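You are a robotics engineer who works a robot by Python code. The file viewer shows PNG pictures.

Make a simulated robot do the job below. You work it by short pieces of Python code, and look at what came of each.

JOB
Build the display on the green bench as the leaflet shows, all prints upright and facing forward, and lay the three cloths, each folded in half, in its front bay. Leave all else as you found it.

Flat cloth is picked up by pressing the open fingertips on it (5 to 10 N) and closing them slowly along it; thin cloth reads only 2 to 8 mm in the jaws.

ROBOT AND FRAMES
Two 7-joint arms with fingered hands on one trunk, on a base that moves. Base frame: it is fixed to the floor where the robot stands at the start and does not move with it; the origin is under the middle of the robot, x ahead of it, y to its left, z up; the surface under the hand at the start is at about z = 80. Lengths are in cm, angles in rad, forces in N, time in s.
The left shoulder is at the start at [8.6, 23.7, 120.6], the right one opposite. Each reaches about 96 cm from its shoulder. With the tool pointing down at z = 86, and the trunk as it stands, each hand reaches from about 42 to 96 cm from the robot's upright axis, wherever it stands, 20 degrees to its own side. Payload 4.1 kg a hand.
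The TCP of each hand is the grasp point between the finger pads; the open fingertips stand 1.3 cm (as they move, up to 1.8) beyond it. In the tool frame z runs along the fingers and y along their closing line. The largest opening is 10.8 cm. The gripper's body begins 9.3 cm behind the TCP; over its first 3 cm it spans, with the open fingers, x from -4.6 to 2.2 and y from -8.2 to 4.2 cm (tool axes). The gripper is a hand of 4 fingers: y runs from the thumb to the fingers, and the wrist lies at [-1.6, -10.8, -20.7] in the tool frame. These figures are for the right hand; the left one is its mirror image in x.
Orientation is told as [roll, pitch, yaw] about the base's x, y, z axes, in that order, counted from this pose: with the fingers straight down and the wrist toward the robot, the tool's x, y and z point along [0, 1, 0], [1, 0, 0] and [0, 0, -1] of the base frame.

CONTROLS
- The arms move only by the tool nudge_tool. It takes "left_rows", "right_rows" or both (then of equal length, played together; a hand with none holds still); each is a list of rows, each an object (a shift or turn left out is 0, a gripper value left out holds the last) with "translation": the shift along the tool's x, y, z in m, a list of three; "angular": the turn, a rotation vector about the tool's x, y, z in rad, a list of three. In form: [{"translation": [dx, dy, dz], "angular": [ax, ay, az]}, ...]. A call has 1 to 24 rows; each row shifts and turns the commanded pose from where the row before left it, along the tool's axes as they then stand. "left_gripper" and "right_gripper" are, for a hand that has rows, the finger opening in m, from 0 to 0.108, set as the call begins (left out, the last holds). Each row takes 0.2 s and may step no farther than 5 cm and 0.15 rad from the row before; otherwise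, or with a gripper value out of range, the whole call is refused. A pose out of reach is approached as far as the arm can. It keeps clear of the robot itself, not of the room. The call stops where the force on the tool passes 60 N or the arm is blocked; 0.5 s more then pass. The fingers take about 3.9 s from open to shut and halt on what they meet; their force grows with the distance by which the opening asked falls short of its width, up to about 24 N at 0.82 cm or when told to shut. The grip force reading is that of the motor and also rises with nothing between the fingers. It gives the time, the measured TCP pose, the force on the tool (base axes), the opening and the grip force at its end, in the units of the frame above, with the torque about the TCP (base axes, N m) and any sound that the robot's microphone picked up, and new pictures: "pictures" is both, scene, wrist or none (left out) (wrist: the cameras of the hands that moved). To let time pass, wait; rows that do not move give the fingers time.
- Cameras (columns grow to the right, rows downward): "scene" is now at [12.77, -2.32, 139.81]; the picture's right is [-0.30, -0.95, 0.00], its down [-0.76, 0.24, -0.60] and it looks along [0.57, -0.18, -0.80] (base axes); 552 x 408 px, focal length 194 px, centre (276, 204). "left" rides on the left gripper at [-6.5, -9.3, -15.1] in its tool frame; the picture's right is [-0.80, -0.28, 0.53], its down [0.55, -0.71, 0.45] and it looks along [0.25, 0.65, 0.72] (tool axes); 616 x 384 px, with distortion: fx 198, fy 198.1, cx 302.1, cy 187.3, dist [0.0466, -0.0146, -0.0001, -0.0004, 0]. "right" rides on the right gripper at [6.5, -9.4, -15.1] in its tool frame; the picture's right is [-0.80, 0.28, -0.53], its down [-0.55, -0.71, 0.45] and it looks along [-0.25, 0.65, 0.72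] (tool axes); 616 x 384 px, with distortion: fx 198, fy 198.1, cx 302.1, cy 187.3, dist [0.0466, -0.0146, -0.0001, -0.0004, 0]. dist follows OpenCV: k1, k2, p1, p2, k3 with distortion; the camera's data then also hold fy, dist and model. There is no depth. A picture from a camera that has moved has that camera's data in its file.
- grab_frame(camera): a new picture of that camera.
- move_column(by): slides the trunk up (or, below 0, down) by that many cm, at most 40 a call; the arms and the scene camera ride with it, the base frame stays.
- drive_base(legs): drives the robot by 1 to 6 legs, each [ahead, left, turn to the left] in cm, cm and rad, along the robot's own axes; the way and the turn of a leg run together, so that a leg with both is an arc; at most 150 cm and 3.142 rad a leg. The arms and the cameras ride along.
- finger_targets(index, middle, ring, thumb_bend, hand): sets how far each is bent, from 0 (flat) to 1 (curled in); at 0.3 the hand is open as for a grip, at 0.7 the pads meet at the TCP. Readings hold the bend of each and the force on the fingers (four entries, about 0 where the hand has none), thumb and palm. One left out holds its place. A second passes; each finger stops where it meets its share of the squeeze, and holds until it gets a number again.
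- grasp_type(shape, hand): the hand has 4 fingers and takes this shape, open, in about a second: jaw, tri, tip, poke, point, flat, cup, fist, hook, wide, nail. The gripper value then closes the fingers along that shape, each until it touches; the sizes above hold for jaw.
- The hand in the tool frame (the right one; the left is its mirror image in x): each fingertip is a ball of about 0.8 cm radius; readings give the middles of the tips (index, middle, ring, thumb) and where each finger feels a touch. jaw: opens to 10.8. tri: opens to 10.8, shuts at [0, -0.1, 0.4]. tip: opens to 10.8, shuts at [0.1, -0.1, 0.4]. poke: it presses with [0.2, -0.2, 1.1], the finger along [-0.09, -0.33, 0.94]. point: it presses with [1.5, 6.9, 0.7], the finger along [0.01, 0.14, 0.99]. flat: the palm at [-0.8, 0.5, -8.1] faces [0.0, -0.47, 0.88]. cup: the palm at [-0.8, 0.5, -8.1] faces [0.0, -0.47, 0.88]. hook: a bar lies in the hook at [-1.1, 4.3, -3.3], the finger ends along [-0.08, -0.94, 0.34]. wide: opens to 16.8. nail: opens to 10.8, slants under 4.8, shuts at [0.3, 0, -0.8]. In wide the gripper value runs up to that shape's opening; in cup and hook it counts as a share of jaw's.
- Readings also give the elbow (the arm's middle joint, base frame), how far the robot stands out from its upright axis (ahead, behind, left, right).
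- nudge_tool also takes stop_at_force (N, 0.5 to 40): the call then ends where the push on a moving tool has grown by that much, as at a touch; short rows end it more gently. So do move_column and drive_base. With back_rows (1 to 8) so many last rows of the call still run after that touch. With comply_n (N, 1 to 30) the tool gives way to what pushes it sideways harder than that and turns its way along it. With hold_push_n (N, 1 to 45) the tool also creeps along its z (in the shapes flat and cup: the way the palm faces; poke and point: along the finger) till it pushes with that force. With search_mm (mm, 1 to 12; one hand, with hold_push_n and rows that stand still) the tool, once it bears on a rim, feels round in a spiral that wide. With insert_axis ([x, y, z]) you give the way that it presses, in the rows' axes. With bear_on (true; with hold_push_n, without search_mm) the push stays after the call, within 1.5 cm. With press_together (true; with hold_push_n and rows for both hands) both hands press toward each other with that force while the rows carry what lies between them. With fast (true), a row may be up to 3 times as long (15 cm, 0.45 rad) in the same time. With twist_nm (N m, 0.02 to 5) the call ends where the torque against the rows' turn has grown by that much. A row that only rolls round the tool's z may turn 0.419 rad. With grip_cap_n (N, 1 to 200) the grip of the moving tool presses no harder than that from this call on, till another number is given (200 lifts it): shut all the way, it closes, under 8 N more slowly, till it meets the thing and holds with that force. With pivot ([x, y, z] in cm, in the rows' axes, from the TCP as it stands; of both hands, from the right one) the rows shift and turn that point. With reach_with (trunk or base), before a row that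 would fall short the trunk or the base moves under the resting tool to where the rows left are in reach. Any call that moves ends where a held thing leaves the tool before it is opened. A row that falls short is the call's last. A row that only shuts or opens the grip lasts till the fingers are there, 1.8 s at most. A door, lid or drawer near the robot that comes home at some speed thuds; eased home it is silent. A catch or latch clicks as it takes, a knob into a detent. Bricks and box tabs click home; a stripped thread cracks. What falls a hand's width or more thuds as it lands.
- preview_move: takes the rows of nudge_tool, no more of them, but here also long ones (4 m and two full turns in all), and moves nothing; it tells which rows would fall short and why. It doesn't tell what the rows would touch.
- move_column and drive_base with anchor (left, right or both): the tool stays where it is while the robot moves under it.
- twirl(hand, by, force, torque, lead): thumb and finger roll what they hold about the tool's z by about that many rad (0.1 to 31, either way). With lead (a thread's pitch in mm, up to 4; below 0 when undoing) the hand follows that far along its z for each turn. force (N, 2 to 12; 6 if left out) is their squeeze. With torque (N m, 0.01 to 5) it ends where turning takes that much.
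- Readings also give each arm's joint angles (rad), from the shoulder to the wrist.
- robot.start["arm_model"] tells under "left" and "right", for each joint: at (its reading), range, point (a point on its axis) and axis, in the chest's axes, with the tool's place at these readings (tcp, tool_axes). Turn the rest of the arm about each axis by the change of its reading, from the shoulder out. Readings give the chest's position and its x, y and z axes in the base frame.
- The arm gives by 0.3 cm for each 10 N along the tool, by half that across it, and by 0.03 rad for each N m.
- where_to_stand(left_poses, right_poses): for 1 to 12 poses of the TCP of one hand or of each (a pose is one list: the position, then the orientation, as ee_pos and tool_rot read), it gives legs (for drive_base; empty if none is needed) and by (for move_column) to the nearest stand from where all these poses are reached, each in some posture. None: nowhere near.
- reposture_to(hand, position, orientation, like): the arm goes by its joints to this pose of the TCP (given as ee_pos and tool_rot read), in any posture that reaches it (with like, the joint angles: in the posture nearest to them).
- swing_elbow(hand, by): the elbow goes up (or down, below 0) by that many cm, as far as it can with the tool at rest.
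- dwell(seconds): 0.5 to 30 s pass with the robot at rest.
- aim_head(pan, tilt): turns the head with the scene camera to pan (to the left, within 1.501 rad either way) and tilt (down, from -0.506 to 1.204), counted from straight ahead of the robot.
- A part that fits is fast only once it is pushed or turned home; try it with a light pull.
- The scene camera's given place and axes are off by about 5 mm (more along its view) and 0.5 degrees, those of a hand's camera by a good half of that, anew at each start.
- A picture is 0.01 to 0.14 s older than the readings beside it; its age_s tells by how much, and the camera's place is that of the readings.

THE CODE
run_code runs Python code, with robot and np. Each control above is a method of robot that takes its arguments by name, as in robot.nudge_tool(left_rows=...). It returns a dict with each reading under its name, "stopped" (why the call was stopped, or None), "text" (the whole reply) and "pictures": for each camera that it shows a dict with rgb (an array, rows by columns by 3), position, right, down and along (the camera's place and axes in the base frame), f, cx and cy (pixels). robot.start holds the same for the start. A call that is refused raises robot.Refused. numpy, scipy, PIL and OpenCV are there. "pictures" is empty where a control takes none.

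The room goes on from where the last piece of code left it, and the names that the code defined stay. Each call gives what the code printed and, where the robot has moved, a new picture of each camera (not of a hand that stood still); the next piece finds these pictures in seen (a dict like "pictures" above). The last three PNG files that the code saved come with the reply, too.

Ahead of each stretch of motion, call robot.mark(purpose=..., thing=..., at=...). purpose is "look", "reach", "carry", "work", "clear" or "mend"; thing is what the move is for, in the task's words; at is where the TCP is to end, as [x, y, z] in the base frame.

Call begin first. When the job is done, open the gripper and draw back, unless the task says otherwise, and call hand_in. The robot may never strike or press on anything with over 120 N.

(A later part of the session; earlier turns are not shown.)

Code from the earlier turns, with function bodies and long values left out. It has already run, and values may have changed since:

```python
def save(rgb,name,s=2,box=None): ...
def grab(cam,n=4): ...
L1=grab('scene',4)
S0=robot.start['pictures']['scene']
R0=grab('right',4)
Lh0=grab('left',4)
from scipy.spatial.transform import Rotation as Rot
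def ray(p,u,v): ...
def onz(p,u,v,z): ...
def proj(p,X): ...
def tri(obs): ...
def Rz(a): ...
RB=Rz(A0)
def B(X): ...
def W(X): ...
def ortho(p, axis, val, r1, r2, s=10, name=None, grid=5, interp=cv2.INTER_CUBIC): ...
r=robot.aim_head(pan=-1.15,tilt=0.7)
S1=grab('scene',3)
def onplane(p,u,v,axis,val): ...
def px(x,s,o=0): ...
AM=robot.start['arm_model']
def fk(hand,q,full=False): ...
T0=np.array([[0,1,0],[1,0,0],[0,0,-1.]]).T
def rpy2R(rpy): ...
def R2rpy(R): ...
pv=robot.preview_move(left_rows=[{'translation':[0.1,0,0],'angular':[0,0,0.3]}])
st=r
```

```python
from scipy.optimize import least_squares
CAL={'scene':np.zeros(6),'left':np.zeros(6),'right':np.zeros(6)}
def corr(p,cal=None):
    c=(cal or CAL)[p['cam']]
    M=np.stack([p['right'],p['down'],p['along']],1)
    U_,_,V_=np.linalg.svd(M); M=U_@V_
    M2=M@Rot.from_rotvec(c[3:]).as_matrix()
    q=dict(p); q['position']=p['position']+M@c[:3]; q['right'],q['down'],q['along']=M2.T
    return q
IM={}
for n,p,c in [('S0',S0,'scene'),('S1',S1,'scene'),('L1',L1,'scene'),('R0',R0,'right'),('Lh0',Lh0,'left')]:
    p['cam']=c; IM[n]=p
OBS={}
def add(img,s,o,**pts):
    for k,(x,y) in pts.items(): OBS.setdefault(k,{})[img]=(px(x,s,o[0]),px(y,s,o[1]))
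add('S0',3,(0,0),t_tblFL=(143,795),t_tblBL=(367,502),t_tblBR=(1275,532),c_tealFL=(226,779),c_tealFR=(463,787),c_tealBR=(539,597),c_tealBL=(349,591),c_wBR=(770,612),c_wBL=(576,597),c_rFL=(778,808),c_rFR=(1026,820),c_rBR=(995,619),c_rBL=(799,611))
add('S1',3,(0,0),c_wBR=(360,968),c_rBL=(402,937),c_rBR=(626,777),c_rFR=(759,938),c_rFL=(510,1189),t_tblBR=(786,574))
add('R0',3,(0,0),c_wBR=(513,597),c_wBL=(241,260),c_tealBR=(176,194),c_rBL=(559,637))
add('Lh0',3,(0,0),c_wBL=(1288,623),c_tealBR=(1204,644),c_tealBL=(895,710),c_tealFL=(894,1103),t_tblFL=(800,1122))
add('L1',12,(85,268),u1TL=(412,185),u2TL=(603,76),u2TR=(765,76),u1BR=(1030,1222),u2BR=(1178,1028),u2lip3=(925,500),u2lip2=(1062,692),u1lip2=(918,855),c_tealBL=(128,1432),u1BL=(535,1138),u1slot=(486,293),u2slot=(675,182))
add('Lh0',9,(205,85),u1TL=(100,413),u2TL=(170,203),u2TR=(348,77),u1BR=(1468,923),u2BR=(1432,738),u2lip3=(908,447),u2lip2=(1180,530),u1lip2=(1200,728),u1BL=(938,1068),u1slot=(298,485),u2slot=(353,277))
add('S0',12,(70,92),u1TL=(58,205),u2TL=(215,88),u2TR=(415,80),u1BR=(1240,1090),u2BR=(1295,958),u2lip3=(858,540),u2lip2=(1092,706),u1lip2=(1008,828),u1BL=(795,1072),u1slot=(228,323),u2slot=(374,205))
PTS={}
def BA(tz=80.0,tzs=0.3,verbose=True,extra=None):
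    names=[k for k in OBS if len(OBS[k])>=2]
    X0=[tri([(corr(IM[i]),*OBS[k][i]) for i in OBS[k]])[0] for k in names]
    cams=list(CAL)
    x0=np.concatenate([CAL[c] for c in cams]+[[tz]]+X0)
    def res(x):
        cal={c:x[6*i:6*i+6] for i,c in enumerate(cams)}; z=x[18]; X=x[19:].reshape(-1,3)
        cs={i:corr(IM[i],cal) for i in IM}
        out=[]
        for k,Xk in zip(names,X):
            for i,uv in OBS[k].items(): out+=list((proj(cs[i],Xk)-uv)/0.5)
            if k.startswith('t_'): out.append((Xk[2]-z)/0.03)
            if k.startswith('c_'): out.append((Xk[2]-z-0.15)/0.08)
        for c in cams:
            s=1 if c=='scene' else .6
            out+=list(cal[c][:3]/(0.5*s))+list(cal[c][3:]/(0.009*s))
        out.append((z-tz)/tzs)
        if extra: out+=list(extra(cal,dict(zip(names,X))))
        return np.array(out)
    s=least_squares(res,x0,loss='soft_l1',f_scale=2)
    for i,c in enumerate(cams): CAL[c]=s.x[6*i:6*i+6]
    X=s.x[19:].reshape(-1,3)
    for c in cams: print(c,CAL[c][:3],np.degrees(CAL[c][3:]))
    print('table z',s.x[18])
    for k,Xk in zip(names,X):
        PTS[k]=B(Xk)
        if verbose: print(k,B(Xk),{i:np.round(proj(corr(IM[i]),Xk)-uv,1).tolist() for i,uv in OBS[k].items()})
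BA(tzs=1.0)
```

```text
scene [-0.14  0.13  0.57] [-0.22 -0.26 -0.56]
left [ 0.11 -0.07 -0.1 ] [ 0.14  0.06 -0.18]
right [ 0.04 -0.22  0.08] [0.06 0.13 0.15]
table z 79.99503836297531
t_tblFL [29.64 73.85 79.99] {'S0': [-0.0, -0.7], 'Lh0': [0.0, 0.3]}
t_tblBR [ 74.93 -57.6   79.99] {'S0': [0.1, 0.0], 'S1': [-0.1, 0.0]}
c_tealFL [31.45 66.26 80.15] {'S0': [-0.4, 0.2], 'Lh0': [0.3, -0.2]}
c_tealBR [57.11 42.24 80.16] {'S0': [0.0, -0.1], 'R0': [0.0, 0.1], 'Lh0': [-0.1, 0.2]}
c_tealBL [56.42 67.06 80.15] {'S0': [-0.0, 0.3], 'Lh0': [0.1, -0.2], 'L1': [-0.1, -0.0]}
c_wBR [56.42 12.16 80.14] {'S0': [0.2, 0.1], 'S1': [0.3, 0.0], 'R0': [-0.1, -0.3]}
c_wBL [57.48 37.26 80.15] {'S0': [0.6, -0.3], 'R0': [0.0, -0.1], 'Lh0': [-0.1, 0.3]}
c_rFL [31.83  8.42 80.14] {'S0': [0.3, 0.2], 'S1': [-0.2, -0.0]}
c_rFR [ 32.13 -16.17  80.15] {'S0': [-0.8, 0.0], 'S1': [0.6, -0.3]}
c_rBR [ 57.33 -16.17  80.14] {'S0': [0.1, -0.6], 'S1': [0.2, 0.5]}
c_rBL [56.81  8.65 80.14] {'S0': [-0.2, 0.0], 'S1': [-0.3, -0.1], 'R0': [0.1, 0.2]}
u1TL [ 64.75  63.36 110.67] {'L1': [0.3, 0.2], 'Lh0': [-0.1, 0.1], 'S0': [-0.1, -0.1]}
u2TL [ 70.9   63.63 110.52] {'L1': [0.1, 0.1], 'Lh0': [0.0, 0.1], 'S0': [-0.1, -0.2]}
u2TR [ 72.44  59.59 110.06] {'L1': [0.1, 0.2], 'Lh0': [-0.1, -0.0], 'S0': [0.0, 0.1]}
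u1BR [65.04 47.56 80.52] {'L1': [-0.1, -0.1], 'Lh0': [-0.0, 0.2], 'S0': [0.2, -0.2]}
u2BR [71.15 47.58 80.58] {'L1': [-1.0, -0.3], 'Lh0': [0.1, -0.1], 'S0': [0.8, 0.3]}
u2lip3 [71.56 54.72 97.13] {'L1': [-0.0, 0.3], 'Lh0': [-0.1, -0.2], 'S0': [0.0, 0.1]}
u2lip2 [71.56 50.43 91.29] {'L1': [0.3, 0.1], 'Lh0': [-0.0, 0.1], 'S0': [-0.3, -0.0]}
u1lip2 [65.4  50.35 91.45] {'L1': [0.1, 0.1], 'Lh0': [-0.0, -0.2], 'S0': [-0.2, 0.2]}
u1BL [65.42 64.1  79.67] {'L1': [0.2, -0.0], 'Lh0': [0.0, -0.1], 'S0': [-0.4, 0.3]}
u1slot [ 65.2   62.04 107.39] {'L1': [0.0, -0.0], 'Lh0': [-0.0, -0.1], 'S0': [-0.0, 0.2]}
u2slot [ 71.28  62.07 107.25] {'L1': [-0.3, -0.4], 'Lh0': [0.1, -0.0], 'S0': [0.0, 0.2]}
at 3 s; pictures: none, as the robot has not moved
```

```python
from scipy.spatial.transform import Slerp
print('wall via shadow',B(tri([(corr(L1),px(885,12,85),px(108,12,268)),(corr(S0),px(585,12,70),px(120,12,92)),(corr(Lh0),px(485,9,205),px(82,9,85))])[0]))
def Rx(a): return Rot.from_rotvec([a,0,0]).as_matrix()
def Ry(a): return Rot.from_rotvec([0,a,0]).as_matrix()
D=np.radians
def ori(yaw=0,pitch=0,roll=0):
    # bench-frame tool rotation; pitch>0: fingers lean forward (away from the wrist); roll>0: fingers to the left
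    return Rz(D(yaw))@Ry(-D(pitch))@Rx(D(roll))@T0
def pose(hand,s=None):
    s=s or st
    return B(s[hand+'_ee_pos']), RB.T@rpy2R(s[hand+'_tool_rot'])
def chest(s=None):
    s=s or st
    C=np.array(s['chest axes'],float).T
    U_,_,V_=np.linalg.svd(C); C=U_@V_
    return B(s['chest position']), RB.T@C
def stance(u,v,h,z=119.9): return np.array([u,v,z])+Rz(h)@[0.44,0,0], Rz(h)@Ry(0.0037)
def fkb(hand,q,ch):
    P,T,pts,axs=fk(hand,q,True); c,C=ch
    return c+C@P, C@T, c+pts@C.T, axs@C.T
def ik(hand,q,P,R,ch,it=30,ns=None):
    q=np.array(q,float); rg=np.array(AM[hand]['range'])
    for k in range(it):
        p,T,pts,axs=fkb(hand,q,ch)
        e=np.r_[(P-p)/30,Rot.from_matrix(R@T.T).as_rotvec()]
        if np.linalg.norm(e)<1e-4: break
        J=np.vstack([np.cross(axs,p-pts).T/30,axs.T])
        w=np.ones(7)
        for _ in range(3):
            Jw=J*w; dq=w*(Jw.T@np.linalg.solve(Jw@Jw.T+1e-3*np.eye(6),e))
            bad=((q+dq<rg[:,0]+.03)&(dq<0))|((q+dq>rg[:,1]-.03)&(dq>0))
            if not (bad&(w>0)).any(): break
            w[bad]=0
        q=q+np.clip(dq,-.2,.2)
    return q,np.linalg.norm(e[:3])*30,np.linalg.norm(e[3:])
def path(P0,R0,wps,v=4.0,w=0.13,blend=3.0,ease=True,n=None):
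    # wps: list of (P,R); returns poses per row
    Ps=[np.array(P0,float)]+[np.array(a,float) for a,b in wps]; Rs=[R0]+[b for a,b in wps]
    L=[max(np.linalg.norm(Ps[i+1]-Ps[i])/v,Rot.from_matrix(Rs[i+1]@Rs[i].T).magnitude()/w,1e-3) for i in range(len(wps))]
    T=np.r_[0,np.cumsum(L)]; tt=np.linspace(0,T[-1],801)
    PP=np.stack([np.interp(tt,T,[p[k] for p in Ps]) for k in range(3)],1)
    Q=Slerp(T,Rot.from_matrix(Rs))(tt).as_quat()
    for i in range(1,len(Q)):
        if Q[i]@Q[i-1]<0: Q[i]*=-1
    if blend>0 and len(wps)>1:
        h=min(int(blend/v/T[-1]*800),399)
        if h>0:
            def sm(A):
                E=np.vstack([2*A[0]-A[h:0:-1],A,2*A[-1]-A[-2:-h-2:-1]]); k=np.ones(2*h+1)/(2*h+1)
                return np.stack([np.convolve(E[:,j],k,'valid') for j in range(A.shape[1])],1)
            PP=sm(PP); Q=sm(Q)
    N=n or int(np.ceil(T[-1]+(2 if ease and T[-1]>1 else 0)-1e-6))
    sp=np.ones(N)
    if ease and N>=3:
        sp[0]=sp[-1]=.33
        if N>=5: sp[1]=sp[-2]=.7
        else: sp[0]=sp[-1]=.5
    s=np.cumsum(sp)/sp.sum()*800
    out=[]
    for x in s:
        i=min(int(x),799); f=x-i
        out.append((PP[i]*(1-f)+PP[i+1]*f,Rot.from_quat(Q[i]*(1-f)+Q[i+1]*f).as_matrix()))
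    return out
def torows(P,R,ps):
    rows=[]
    for p,r_ in ps:
        rows.append({'translation':(R.T@(p-P)/100).tolist(),'angular':Rot.from_matrix(R.T@r_).as_rotvec().tolist()})
        P,R=p,r_
    return rows
def sim(hand,ps,q=None,ch=None,show=4):
    q=np.array(st[hand+'_joint angles'] if q is None else q); ch=ch or chest()
    for i,(P,R) in enumerate(ps):
        q,e1,e2=ik(hand,q,P,R,ch)
        if show and (i%show==show-1 or i==len(ps)-1 or e1>.2):
            _,_,pts,_=fkb(hand,q,ch)
            print(i,'P',P.round(1),'q',q,'elb',pts[3].round(0),'wr',pts[5].round(0),'err %.1f %.2f'%(e1,e2))
    return q
ch=stance(2,25,0)
q=np.array(st['right_joint angles']); P,R,_,_=fkb('right',q,ch); print(P)
Rg=ori(0,0,90)
ps=path(P,R,[((55,45,104),Rg),((65.45,55,104),Rg),((65.45,61,104),Rg)]); q=sim('right',ps,q,ch)
ps=path(*ps[-1],[((65.45,61,110),Rg),((50,55,110),ori(-10,0,90)),((50,0,112),ori(-60,0,90)),((55,-40,112),ori(-94.5,0,90)),((66.5,-54,108),ori(-94.5,0,90))]); q=sim('right',ps,q,ch)
```

```text
wall via shadow [ 77.24  60.   106.56]
[ 52.71   1.47 103.68]
3 P [ 53.3  11.9 103.8] q [ 0.85  1.05 -0.51  2.24 -2.07  1.44 -1.86] elb [ 34. -28. 112.] wr [ 42.   3. 122.] err 0.0 0.00
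7 P [ 54.   25.6 103.9] q [ 0.73  0.74 -0.51  2.2  -2.28  1.17 -1.64] elb [ 36. -20. 101.] wr [ 43.   9. 116.] err 0.0 0.00
11 P [ 54.7  39.3 104. ] q [ 0.56  0.36 -0.58  2.03 -2.57  0.77 -1.54] elb [33. -9. 91.] wr [ 44.  19. 107.] err 0.0 0.00
15 P [ 61.4  51.2 104. ] q [ 0.7   0.1  -0.65  1.57 -2.63  0.41 -1.52] elb [36.  2. 92.] wr [ 51.  30. 102.] err 0.0 0.00
19 P [ 65.5  61.  104. ] q [ 0.89 -0.09 -0.66  1.17 -2.67  0.26 -1.51] elb [39. 11. 97.] wr [ 55.  40. 102.] err 0.0 0.00
3 P [ 60.   58.9 110. ] q [ 0.63 -0.29 -0.42  1.54 -2.82  0.61 -1.77] elb [31. 16. 91.] wr [ 48.  39. 108.] err 0.0 0.00
4 P [ 56.4  57.5 110. ] q [ 0.51 -0.29 -0.45  1.67 -2.82  0.65 -1.82] elb [28. 15. 89.] wr [ 45.  37. 108.] err 0.7 0.05
5 P [ 52.8  56.1 110. ] q [ 0.39 -0.29 -0.49  1.79 -2.82  0.68 -1.87] elb [24. 14. 87.] wr [ 42.  35. 107.] err 1.4 0.09
6 P [ 50.3  53.9 110. ] q [ 0.26 -0.29 -0.51  1.91 -2.82  0.7  -1.93] elb [20. 14. 85.] wr [ 39.  33. 106.] err 2.0 0.12
7 P [ 50.   50.2 110.2] q [ 0.16 -0.29 -0.48  2.01 -2.82  0.72 -1.98] elb [17. 14. 85.] wr [ 37.  30. 106.] err 2.1 0.12
8 P [ 50.   46.3 110.3] q [ 0.08 -0.29 -0.45  2.11 -2.82  0.75 -2.03] elb [14. 13. 84.] wr [ 36.  27. 106.] err 2.1 0.12
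9 P [ 50.   42.4 110.5] q [ 0.01 -0.29 -0.41  2.2  -2.82  0.77 -2.06] elb [12. 13. 84.] wr [ 34.  24. 106.] err 2.1 0.11
10 P [ 50.   38.5 110.6] q [-0.06 -0.29 -0.37  2.28 -2.82  0.8  -2.08] elb [10. 13. 83.] wr [ 33.  21. 106.] err 2.0 0.11
11 P [ 50.   34.7 110.7] q [-0.1  -0.29 -0.32  2.36 -2.82  0.83 -2.09] elb [ 9. 13. 83.] wr [ 32.  19. 107.] err 1.9 0.10
12 P [ 50.   30.8 110.9] q [-0.14 -0.29 -0.26  2.43 -2.82  0.86 -2.09] elb [ 7. 13. 83.] wr [ 31.  16. 107.] err 1.7 0.08
13 P [ 50.   26.9 111. ] q [-0.16 -0.29 -0.22  2.43 -2.82  0.8  -2.1 ] elb [ 7. 13. 83.] wr [ 31.  15. 106.] err 2.0 0.08
14 P [ 50.   23.  111.2] q [-0.18 -0.29 -0.17  2.43 -2.82  0.74 -2.1 ] elb [ 6. 13. 83.] wr [ 31.  14. 105.] err 3.2 0.08
15 P [ 50.   19.1 111.3] q [-0.2  -0.29 -0.11  2.43 -2.82  0.69 -2.09] elb [ 6. 12. 83.] wr [ 31.  12. 105.] err 4.4 0.09
16 P [ 50.   15.2 111.4] q [-0.24 -0.36  0.05  2.43 -2.54  0.71 -2.36] elb [ 4. 15. 84.] wr [ 31.   8. 104.] err 3.9 0.12
17 P [ 50.   11.3 111.6] q [-0.22 -0.36  0.16  2.43 -2.46  0.71 -2.4 ] elb [ 5. 14. 84.] wr [ 30.   5. 104.] err 4.3 0.13
18 P [ 50.    7.4 111.7] q [-0.18 -0.36  0.29  2.43 -2.39  0.73 -2.42] elb [ 6. 14. 84.] wr [ 30.   2. 104.] err 4.5 0.14
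19 P [ 50.    3.5 111.9] q [-0.13 -0.36  0.43  2.43 -2.34  0.78 -2.43] elb [ 8. 13. 84.] wr [ 30.  -1. 104.] err 4.6 0.14
20 P [ 50.1  -0.4 112. ] q [-0.05 -0.36  0.59  2.43 -2.31  0.85 -2.44] elb [10. 13. 83.] wr [ 30.  -4. 104.] err 4.5 0.13
21 P [ 50.5  -4.2 112. ] q [ 0.06 -0.36  0.77  2.43 -2.31  0.94 -2.44] elb [13. 13. 84.] wr [ 30.  -7. 105.] err 4.1 0.12
22 P [ 51.   -8.1 112. ] q [ 0.19 -0.36  0.95  2.43 -2.32  1.04 -2.45] elb [17. 13. 84.] wr [ 30.  -9. 106.] err 3.5 0.10
23 P [ 51.5 -11.9 112. ] q [ 0.34 -0.36  1.14  2.43 -2.35  1.15 -2.49] elb [22. 13. 85.] wr [ 30. -11. 107.] err 2.8 0.07
24 P [ 52.  -15.8 112. ] q [ 0.38 -0.29  1.2   2.43 -2.41  1.18 -2.43] elb [23. 10. 85.] wr [ 30. -13. 108.] err 1.8 0.05
27 P [ 53.4 -27.4 112. ] q [ 0.48 -0.11  1.31  2.34 -2.57  1.18 -2.35] elb [27.  4. 86.] wr [ 32. -19. 110.] err 0.0 0.00
31 P [ 56.8 -42.2 111.4] q [ 0.56  0.12  1.37  1.99 -2.67  0.96 -2.38] elb [31. -4. 89.] wr [ 37. -30. 110.] err 0.0 0.00
35 P [ 65.7 -53.  108.3] q [ 0.61  0.37  1.3   1.4  -2.56  0.64 -2.53] elb [ 33. -13.  93.] wr [ 46. -41. 107.] err 0.0 0.00
36 P [ 66.5 -54.  108. ] q [ 0.61  0.4   1.29  1.33 -2.54  0.61 -2.55] elb [ 33. -14.  93.] wr [ 47. -42. 106.] err 0.0 0.00
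at 3 s; pictures: none, as the robot has not moved
```

```python
def brief(r,hands=('right',)):
    print('t',r['time'],'stopped:',r['stopped'],'| base',r['robot x, y, heading'])
    for h in hands:
        P,R=pose(h,r)
        print(h,'P',P,'z_t',R[:,2].round(3),'y_t',R[:,1].round(3),'F',B(r[h+'_wrist_force']).round(1),'M',B(r[h+'_moment']).round(2),'w',r[h+'_width'],'gf',r[h+'_grip_force'])
        print('   q',r[h+'_joint angles'],'elb',B(r[h+'_elbow']).round(0),'ff',r[h+'_finger forces'])
    known=('time','left_','right_','trunk travel','robot x','stands out','chest','head pan')
    for l in r['text'].split('\n'):
        if not l.startswith(known) or any(k in l for k in ('touch','mean','sound')): print('  >',l)
def go(hand,wps,grip=None,v=4.0,w=0.13,blend=3.0,n=None,ease=True,extra=0,check=True,quiet=False,**kw):
    global st
    P,R=pose(hand); ps=path(P,R,wps,v,w,blend,ease,n)
    rows=torows(P,R,ps)+[{}]*0+[{'translation':[0,0,0]}]*extra
    chunks=[rows[i:i+24] for i in range(0,len(rows),24)]
    if check:
        t=robot.preview_move(**{hand+'_rows':chunks[0]})['text']
        if not t.startswith('every row'): print('PREVIEW',t); raise RuntimeError('not in reach')
    for i,c in enumerate(chunks):
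        a={hand+'_rows':c}; a.update(kw)
        if grip is not None and i==0: a[hand+'_gripper']=grip/100
        st=robot.nudge_tool(**a)
        if st['stopped']: break
    if not quiet: brief(st,(hand,))
    return st
def mark(purpose,thing,P): robot.mark(purpose=purpose,thing=thing,at=[float(x) for x in W(P).round(1)])
def basepose(s=None):
    c,C=chest(s); h=np.arctan2(C[1,0],C[0,0]); o=c-Rz(h)@[0.44,0,0]
    return o[0],o[1],h
def leg_to(u,v,h):
    u0,v0,h0=basepose(); d=Rz(-h0)[:2,:2]@[u-u0,v-v0]; th=h-h0
    if abs(th)>1e-4:
        V=np.array([[np.sin(th),-(1-np.cos(th))],[1-np.cos(th),np.sin(th)]])/th; d=np.linalg.solve(V,d)
    return [float(d[0]),float(d[1]),float(th)]
def drive(u,v,h,hands=('right',),**kw):
    global st
    st=robot.drive_base(legs=[leg_to(u,v,h)],**kw); brief(st,hands); print('stance',np.round(basepose(),3))
    return st
def snap(cam,name=None,n=3):
    p=grab(cam,n); p['cam']=cam
    if name: IM[name]=p
    return p
Pp=B([44,50,102]); mark('clear','left hand, out of the way of the parts',Pp)
go('left',[(Pp,RB.T@T0)],grip=6)
mark('reach','stepped side',(52.7,1.5,103.5))
drive(2,25,0,('left','right'))
st=robot.aim_head(pan=0.0,tilt=0.75)
S2=snap('scene','S2'); R1=snap('right','R1'); Lh1=snap('left','Lh1')
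save(S2['rgb'],'a.png',3); save(R1['rgb'],'b.png',3); save(Lh1['rgb'],'c.png',3)
```

```text
t 6.1 stopped: None | base [0.05, -0.09, -0.005]
left P [ 23.67  62.13 101.99] z_t [-0. -0. -1.] y_t [ 0.94  0.35 -0.  ] F [-0.2  2.3 -0.5] M [-0.09 -0.15 -0.32] w 5.92 gf 0.1
   q [-0.367, 1.3, 0.525, 2.388, 1.173, -1.311, 0.586] elb [-20.  58. 112.] ff [0.1, 0.0, 0.1, 0.0, 0.0, 0.1]
  > left joints allow a turn about the tool's z of: [3.84, -2.094]
t 8.5 stopped: None | base [10.89, 22.61, -0.35]
left P [ 46.    74.81 102.05] z_t [ 0.  0. -1.] y_t [1. 0. 0.] F [-0.4  2.1 -0.5] M [-0.32 -0.21 -0.16] w 5.96 gf 0.1
   q [-0.37, 1.297, 0.531, 2.391, 1.169, -1.311, 0.586] elb [  4.  86. 112.] ff [0.1, 0.0, 0.0, 0.1, 0.0, 0.0]
right P [ 53.28   1.42 103.47] z_t [-0. -0. -1.] y_t [ 1.  0. -0.] F [-0.2  0.5 -1.3] M [ 0.05 -0.14 -0.02] w 10.8 gf 0.1
   q [0.909, 1.236, -0.553, 2.25, -2.049, 1.588, -2.072] elb [ 32. -31. 117.] ff [0.0, 0.0, 0.0, 0.0, 0.0, 0.1]
stance [ 2.09 24.84  0.  ]
at 10 s; pictures: scene, right, left, a.png, b.png, c.png
```

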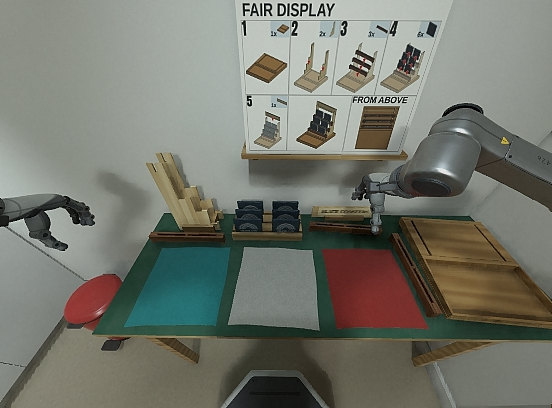

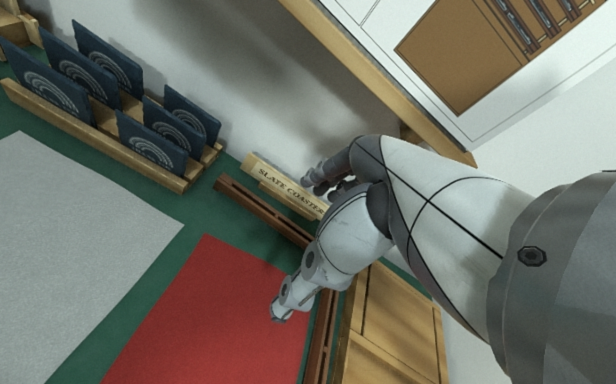

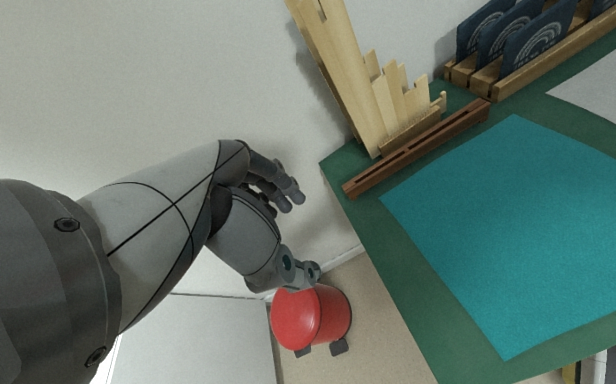

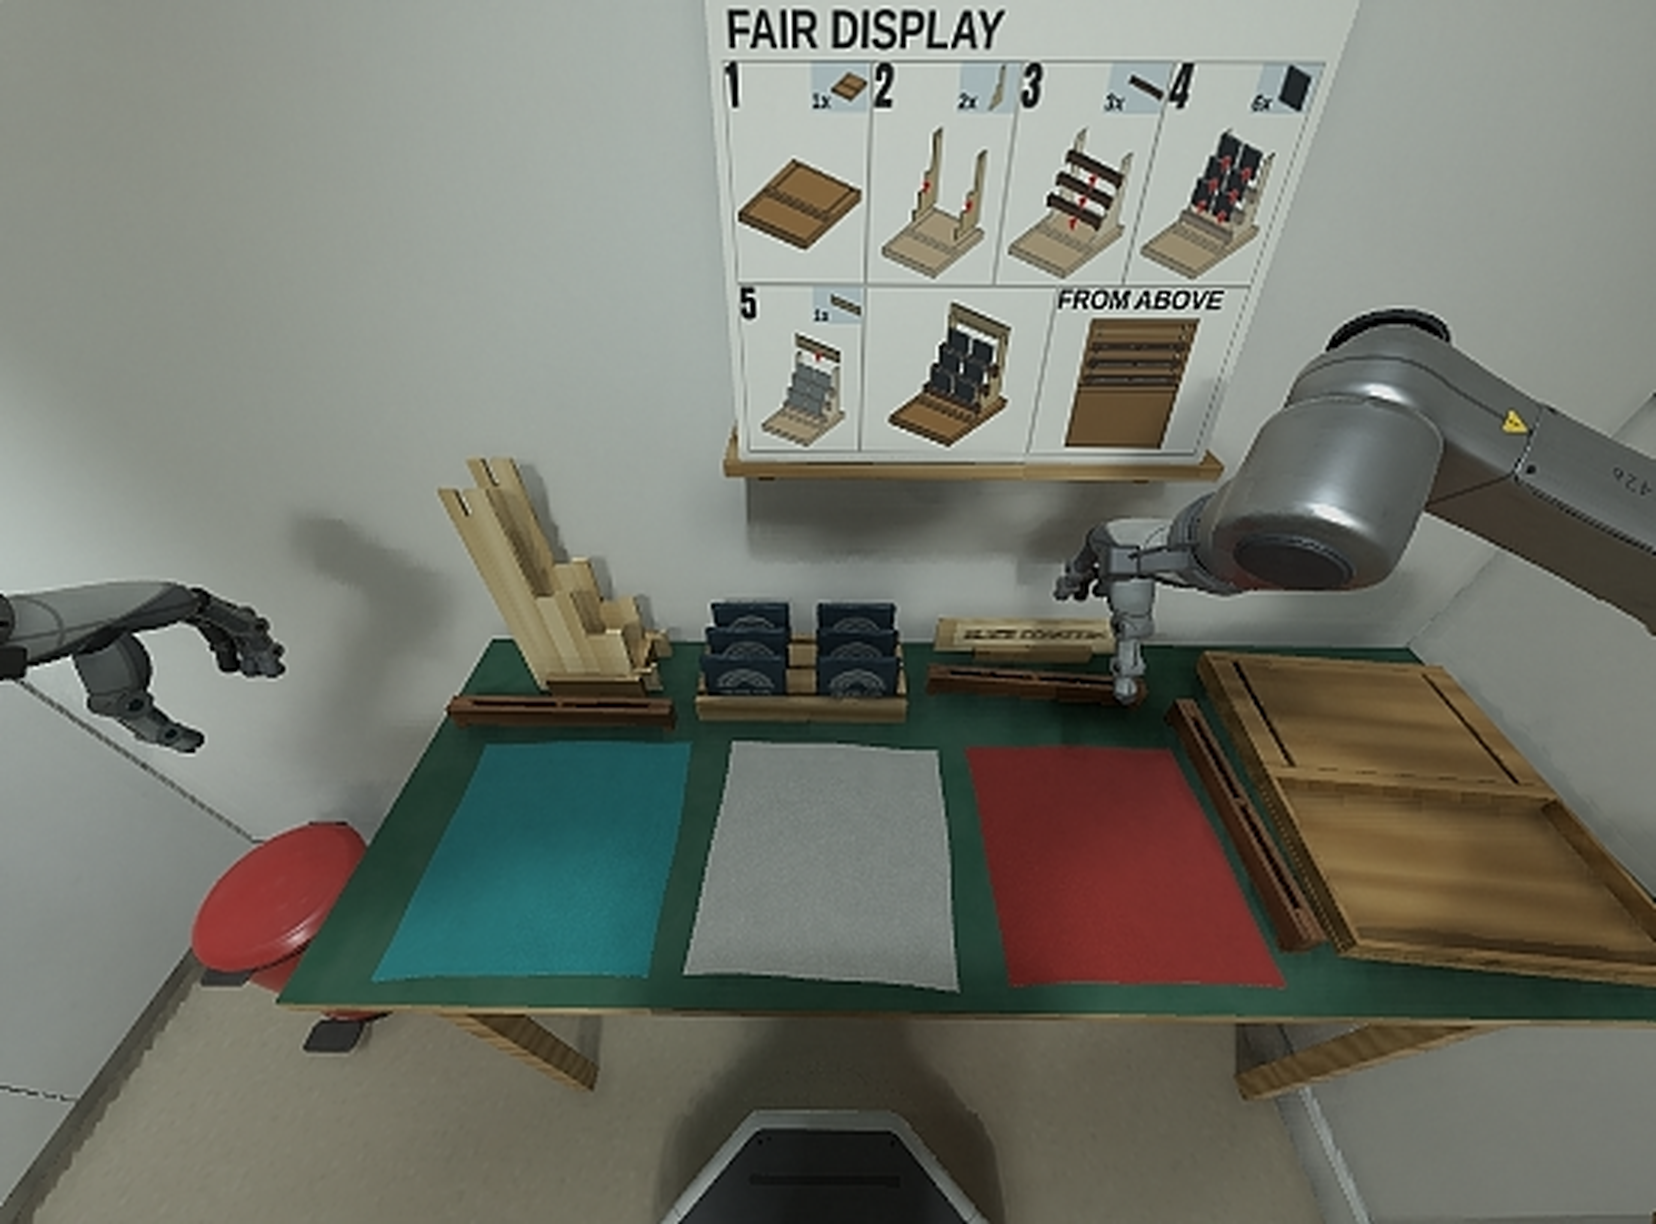

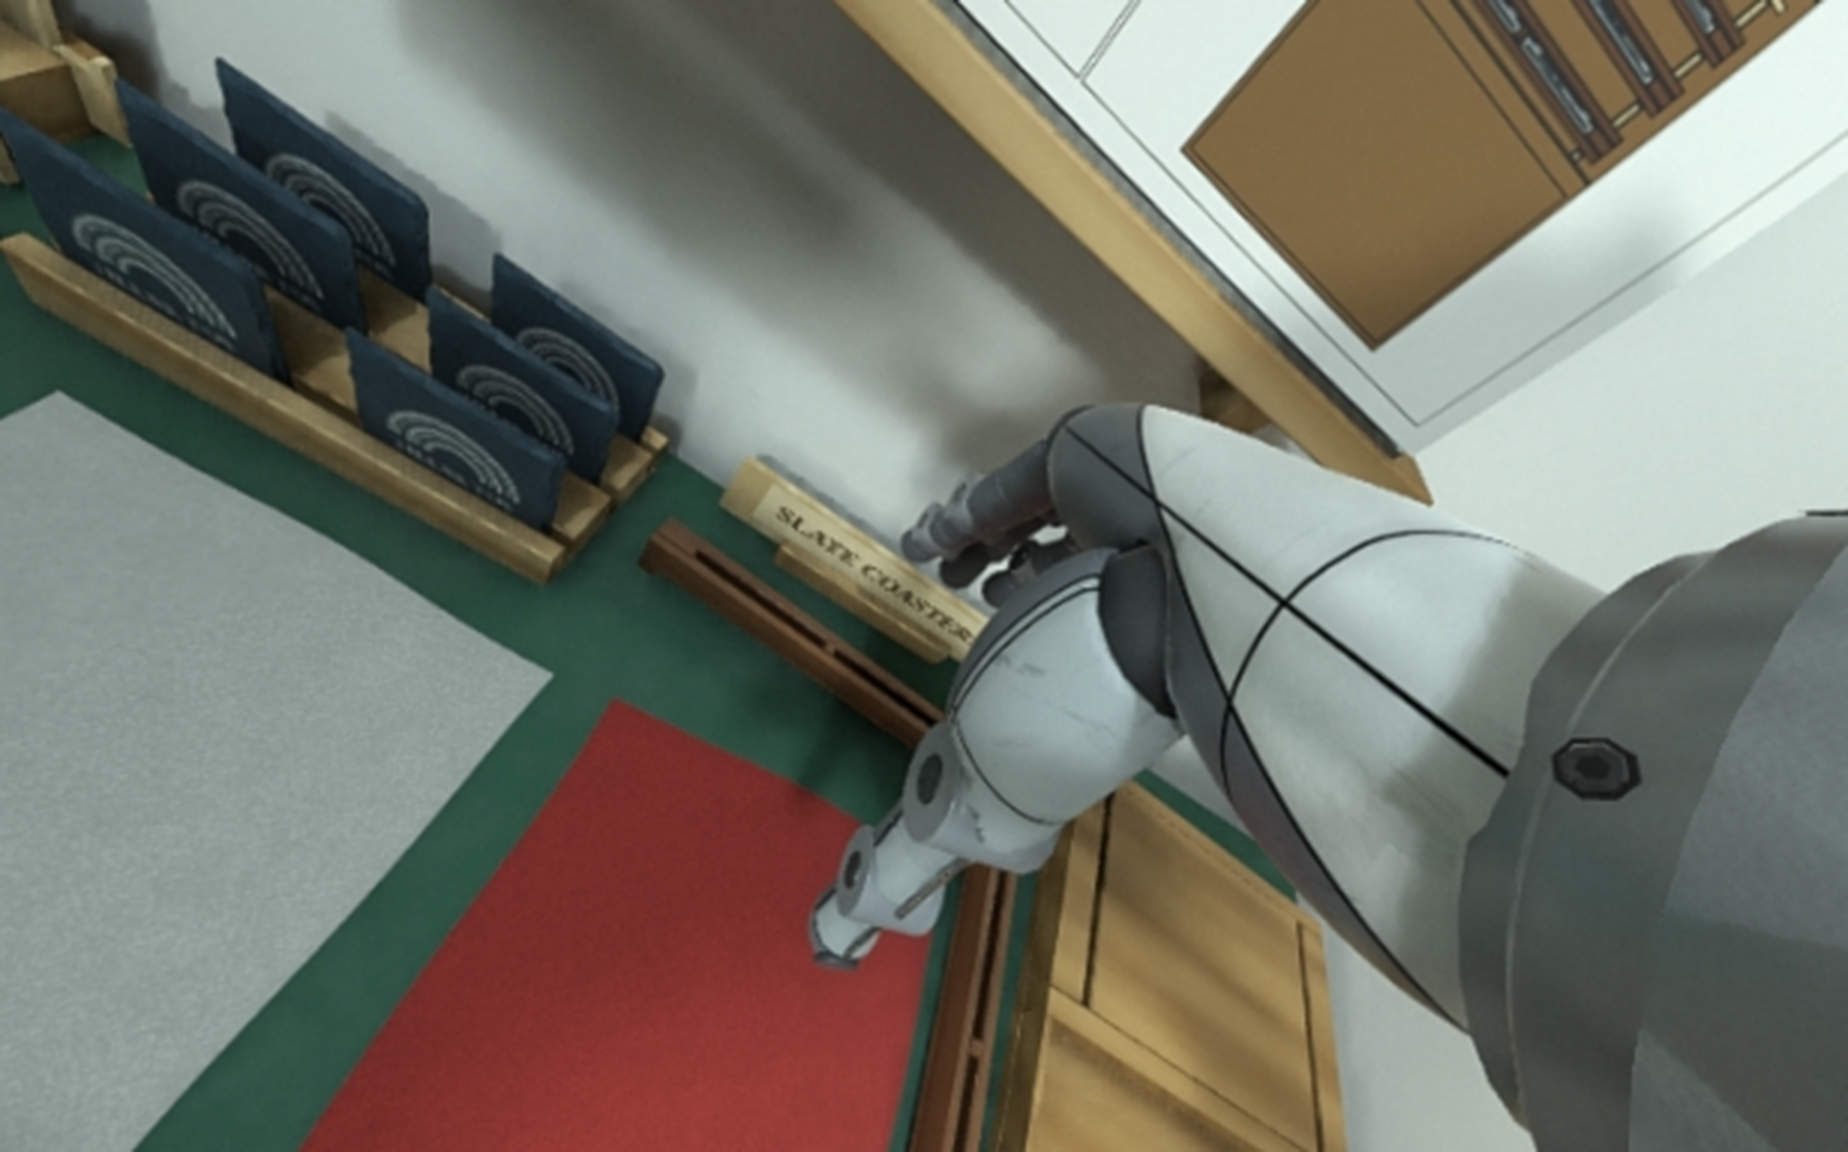

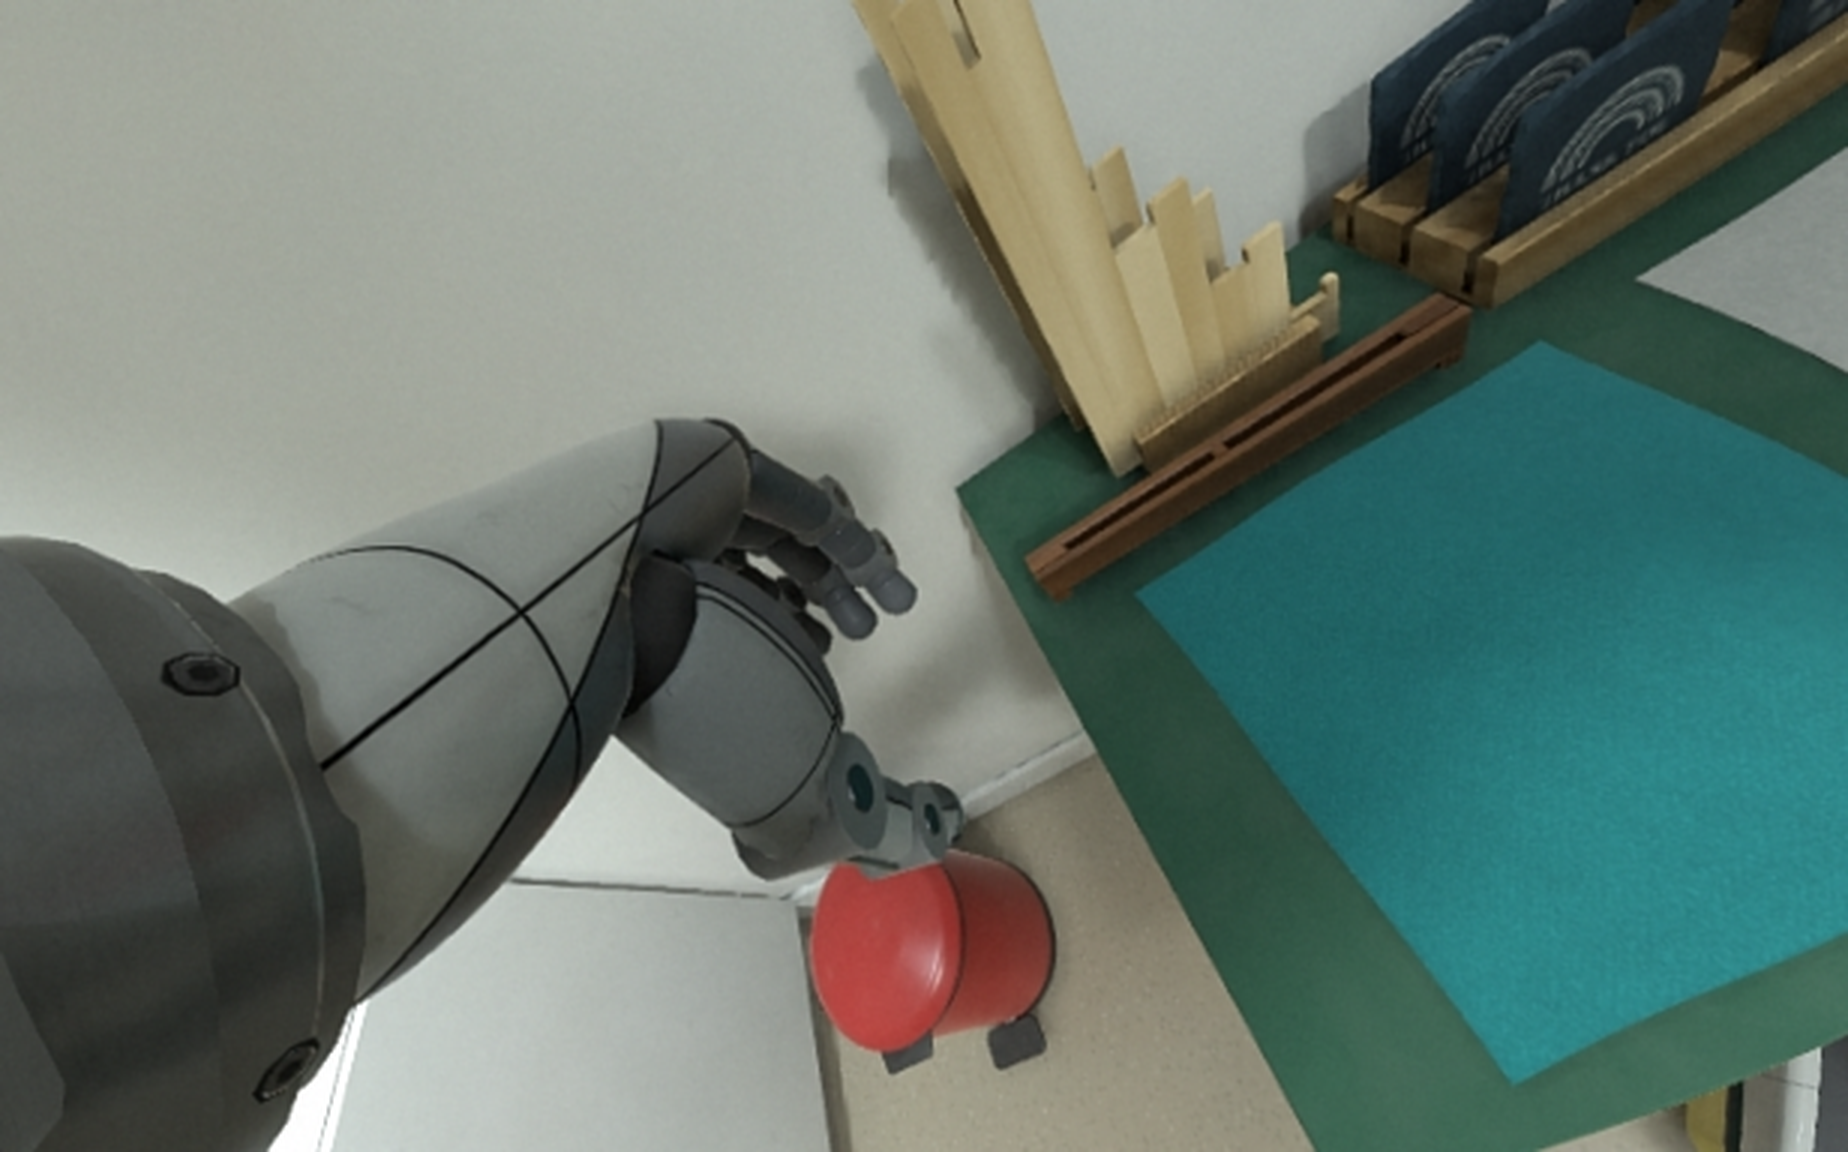

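```python
add('S2',3,(0,0),t_tblFL=(277,1003),t_tblBL=(494,640),t_tblBR=(1410,648),c_tealFL=(373,979),c_tealFR=(647,977),c_tealBR=(691,743),c_tealBL=(487,745),c_wBR=(937,750),c_wBL=(733,741),c_rFL=(1009,986),c_rFR=(1286,989),c_rBR=(1170,748),c_rBL=(966,747),u1TL=(437,489),u2TL=(466,459),u1slot=(468,514),u2slot=(494,483))
add('R1',3,(0,0),c_wBR=(553,676),c_wBL=(58,391),c_rBL=(615,699))
add('Lh1',3,(0,0),c_wBL=(1635,279),c_tealBR=(1540,341),c_tealBL=(1136,596),c_tealFL=(1514,1084),t_tblBL=(956,489))
BA(tzs=1.0)
c=corr(Lh1); print('baseboard',B(onz(c,px(968,3),px(822,3),0)),B(onz(c,px(1088,3),px(757,3),0)))
c=corr(S2); print('right baseboard',B(onz(c,px(1297,3),px(1095,3),0)),B(onz(c,px(1355,3),px(1220,3),0)),'corner',B(onz(c,px(1240,3),px(1030,3),0)))
save(S2['rgb'],'a.png',10,(385,205,552,335))
save(R1['rgb'],'b.png',10,(295,245,455,384))
```

```text
scene [0.13 0.36 0.61] [-0.12 -0.38 -0.45]
left [ 0.26 -0.04 -0.29] [0.28 0.07 0.04]
right [-0.03 -0.15  0.21] [0.05 0.17 0.14]
table z 79.94259770233869
t_tblFL [29.62 73.85 79.94] {'S0': [-0.0, -0.6], 'Lh0': [0.2, 0.3], 'S2': [-0.2, -0.3]}
t_tblBL [74.25 74.11 79.94] {'S0': [0.8, -1.6], 'S2': [-0.6, 0.0], 'Lh1': [0.3, 0.5]}
t_tblBR [ 74.69 -57.63  79.94] {'S0': [0.3, -0.1], 'S1': [0.1, 0.2], 'S2': [-0.3, -0.0]}
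c_tealFL [31.44 66.29 80.08] {'S0': [-0.5, 0.2], 'Lh0': [0.2, -0.4], 'S2': [-0.3, 0.2], 'Lh1': [0.1, -0.1]}
c_tealFR [32.04 41.31 80.08] {'S0': [-0.6, 0.2], 'S2': [0.5, -0.2]}
c_tealBR [57.14 42.07 80.12] {'S0': [0.2, -0.2], 'R0': [0.1, 0.0], 'Lh0': [-0.3, -0.3], 'S2': [0.1, -0.2], 'Lh1': [0.3, 0.6]}
c_tealBL [56.42 66.97 80.1 ] {'S0': [0.1, 0.4], 'Lh0': [0.1, -0.0], 'L1': [-0.1, 0.2], 'S2': [-0.2, 0.0], 'Lh1': [-0.2, -0.3]}
c_wBR [56.42 12.09 80.09] {'S0': [0.1, -0.1], 'S1': [0.3, -0.2], 'R0': [-0.2, -0.3], 'S2': [0.1, 0.2], 'R1': [0.0, -0.1]}
c_wBL [57.46 37.09 80.11] {'S0': [0.8, -0.2], 'R0': [-0.2, -0.1], 'Lh0': [-0.3, -0.0], 'S2': [-0.2, -0.1], 'R1': [0.2, 0.0], 'Lh1': [0.2, 0.2]}
c_rFL [31.76  8.4  80.06] {'S0': [-0.0, 0.2], 'S1': [-0.5, 0.0], 'S2': [0.8, -0.1]}
c_rFR [ 31.93 -16.25  80.11] {'S0': [-0.7, 0.3], 'S1': [0.9, -0.2], 'S2': [-0.1, -0.4]}
c_rBR [ 57.21 -16.26  80.1 ] {'S0': [0.1, -0.6], 'S1': [0.4, 0.5], 'S2': [-0.1, 0.0]}
c_rBL [56.83  8.59 80.09] {'S0': [-0.3, -0.2], 'S1': [-0.4, -0.4], 'R0': [0.1, 0.3], 'S2': [-0.1, 0.4], 'R1': [-0.1, 0.1]}
u1TL [ 64.44  62.83 110.9 ] {'L1': [0.5, 0.1], 'Lh0': [-0.2, 0.2], 'S0': [-0.1, -0.2], 'S2': [0.1, 0.2]}
u2TL [ 70.35  62.9  110.85] {'L1': [0.2, 0.2], 'Lh0': [-0.0, -0.0], 'S0': [-0.1, -0.1], 'S2': [-0.1, 0.2]}
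u2TR [ 71.98  59.02 110.32] {'L1': [0.2, 0.2], 'Lh0': [-0.2, -0.1], 'S0': [-0.0, 0.1]}
u1BR [64.86 47.31 80.76] {'L1': [-0.0, -0.0], 'Lh0': [-0.0, 0.2], 'S0': [0.2, -0.2]}
u2BR [70.91 47.29 80.87] {'L1': [-0.9, -0.2], 'Lh0': [0.0, -0.1], 'S0': [0.8, 0.2]}
u2lip3 [71.25 54.31 97.41] {'L1': [0.1, 0.3], 'Lh0': [-0.1, -0.2], 'S0': [-0.1, 0.1]}
u2lip2 [71.3  50.1  91.55] {'L1': [0.4, 0.1], 'Lh0': [-0.0, 0.1], 'S0': [-0.3, -0.1]}
u1lip2 [65.22 50.06 91.64] {'L1': [0.1, 0.2], 'Lh0': [-0.0, -0.1], 'S0': [-0.2, 0.1]}
u1BL [65.28 63.8  79.92] {'L1': [0.4, -0.0], 'Lh0': [-0.0, 0.1], 'S0': [-0.3, 0.2]}
u1slot [ 64.75  61.37 107.76] {'L1': [0.1, -0.1], 'Lh0': [-0.1, -0.2], 'S0': [-0.1, 0.0], 'S2': [-0.1, 0.6]}
u2slot [ 70.92  61.53 107.54] {'L1': [-0.1, -0.5], 'Lh0': [0.0, -0.2], 'S0': [0.0, 0.1], 'S2': [-0.0, 0.7]}
baseboard [ 75.44 117.09   0.  ] [75.55 89.17  0.  ]
right baseboard [ 35.06 -63.05   0.  ] [ 18.83 -63.47   0.  ] corner [ 45.08 -57.42   0.  ]
at 10 s; pictures: a.png, b.png
```

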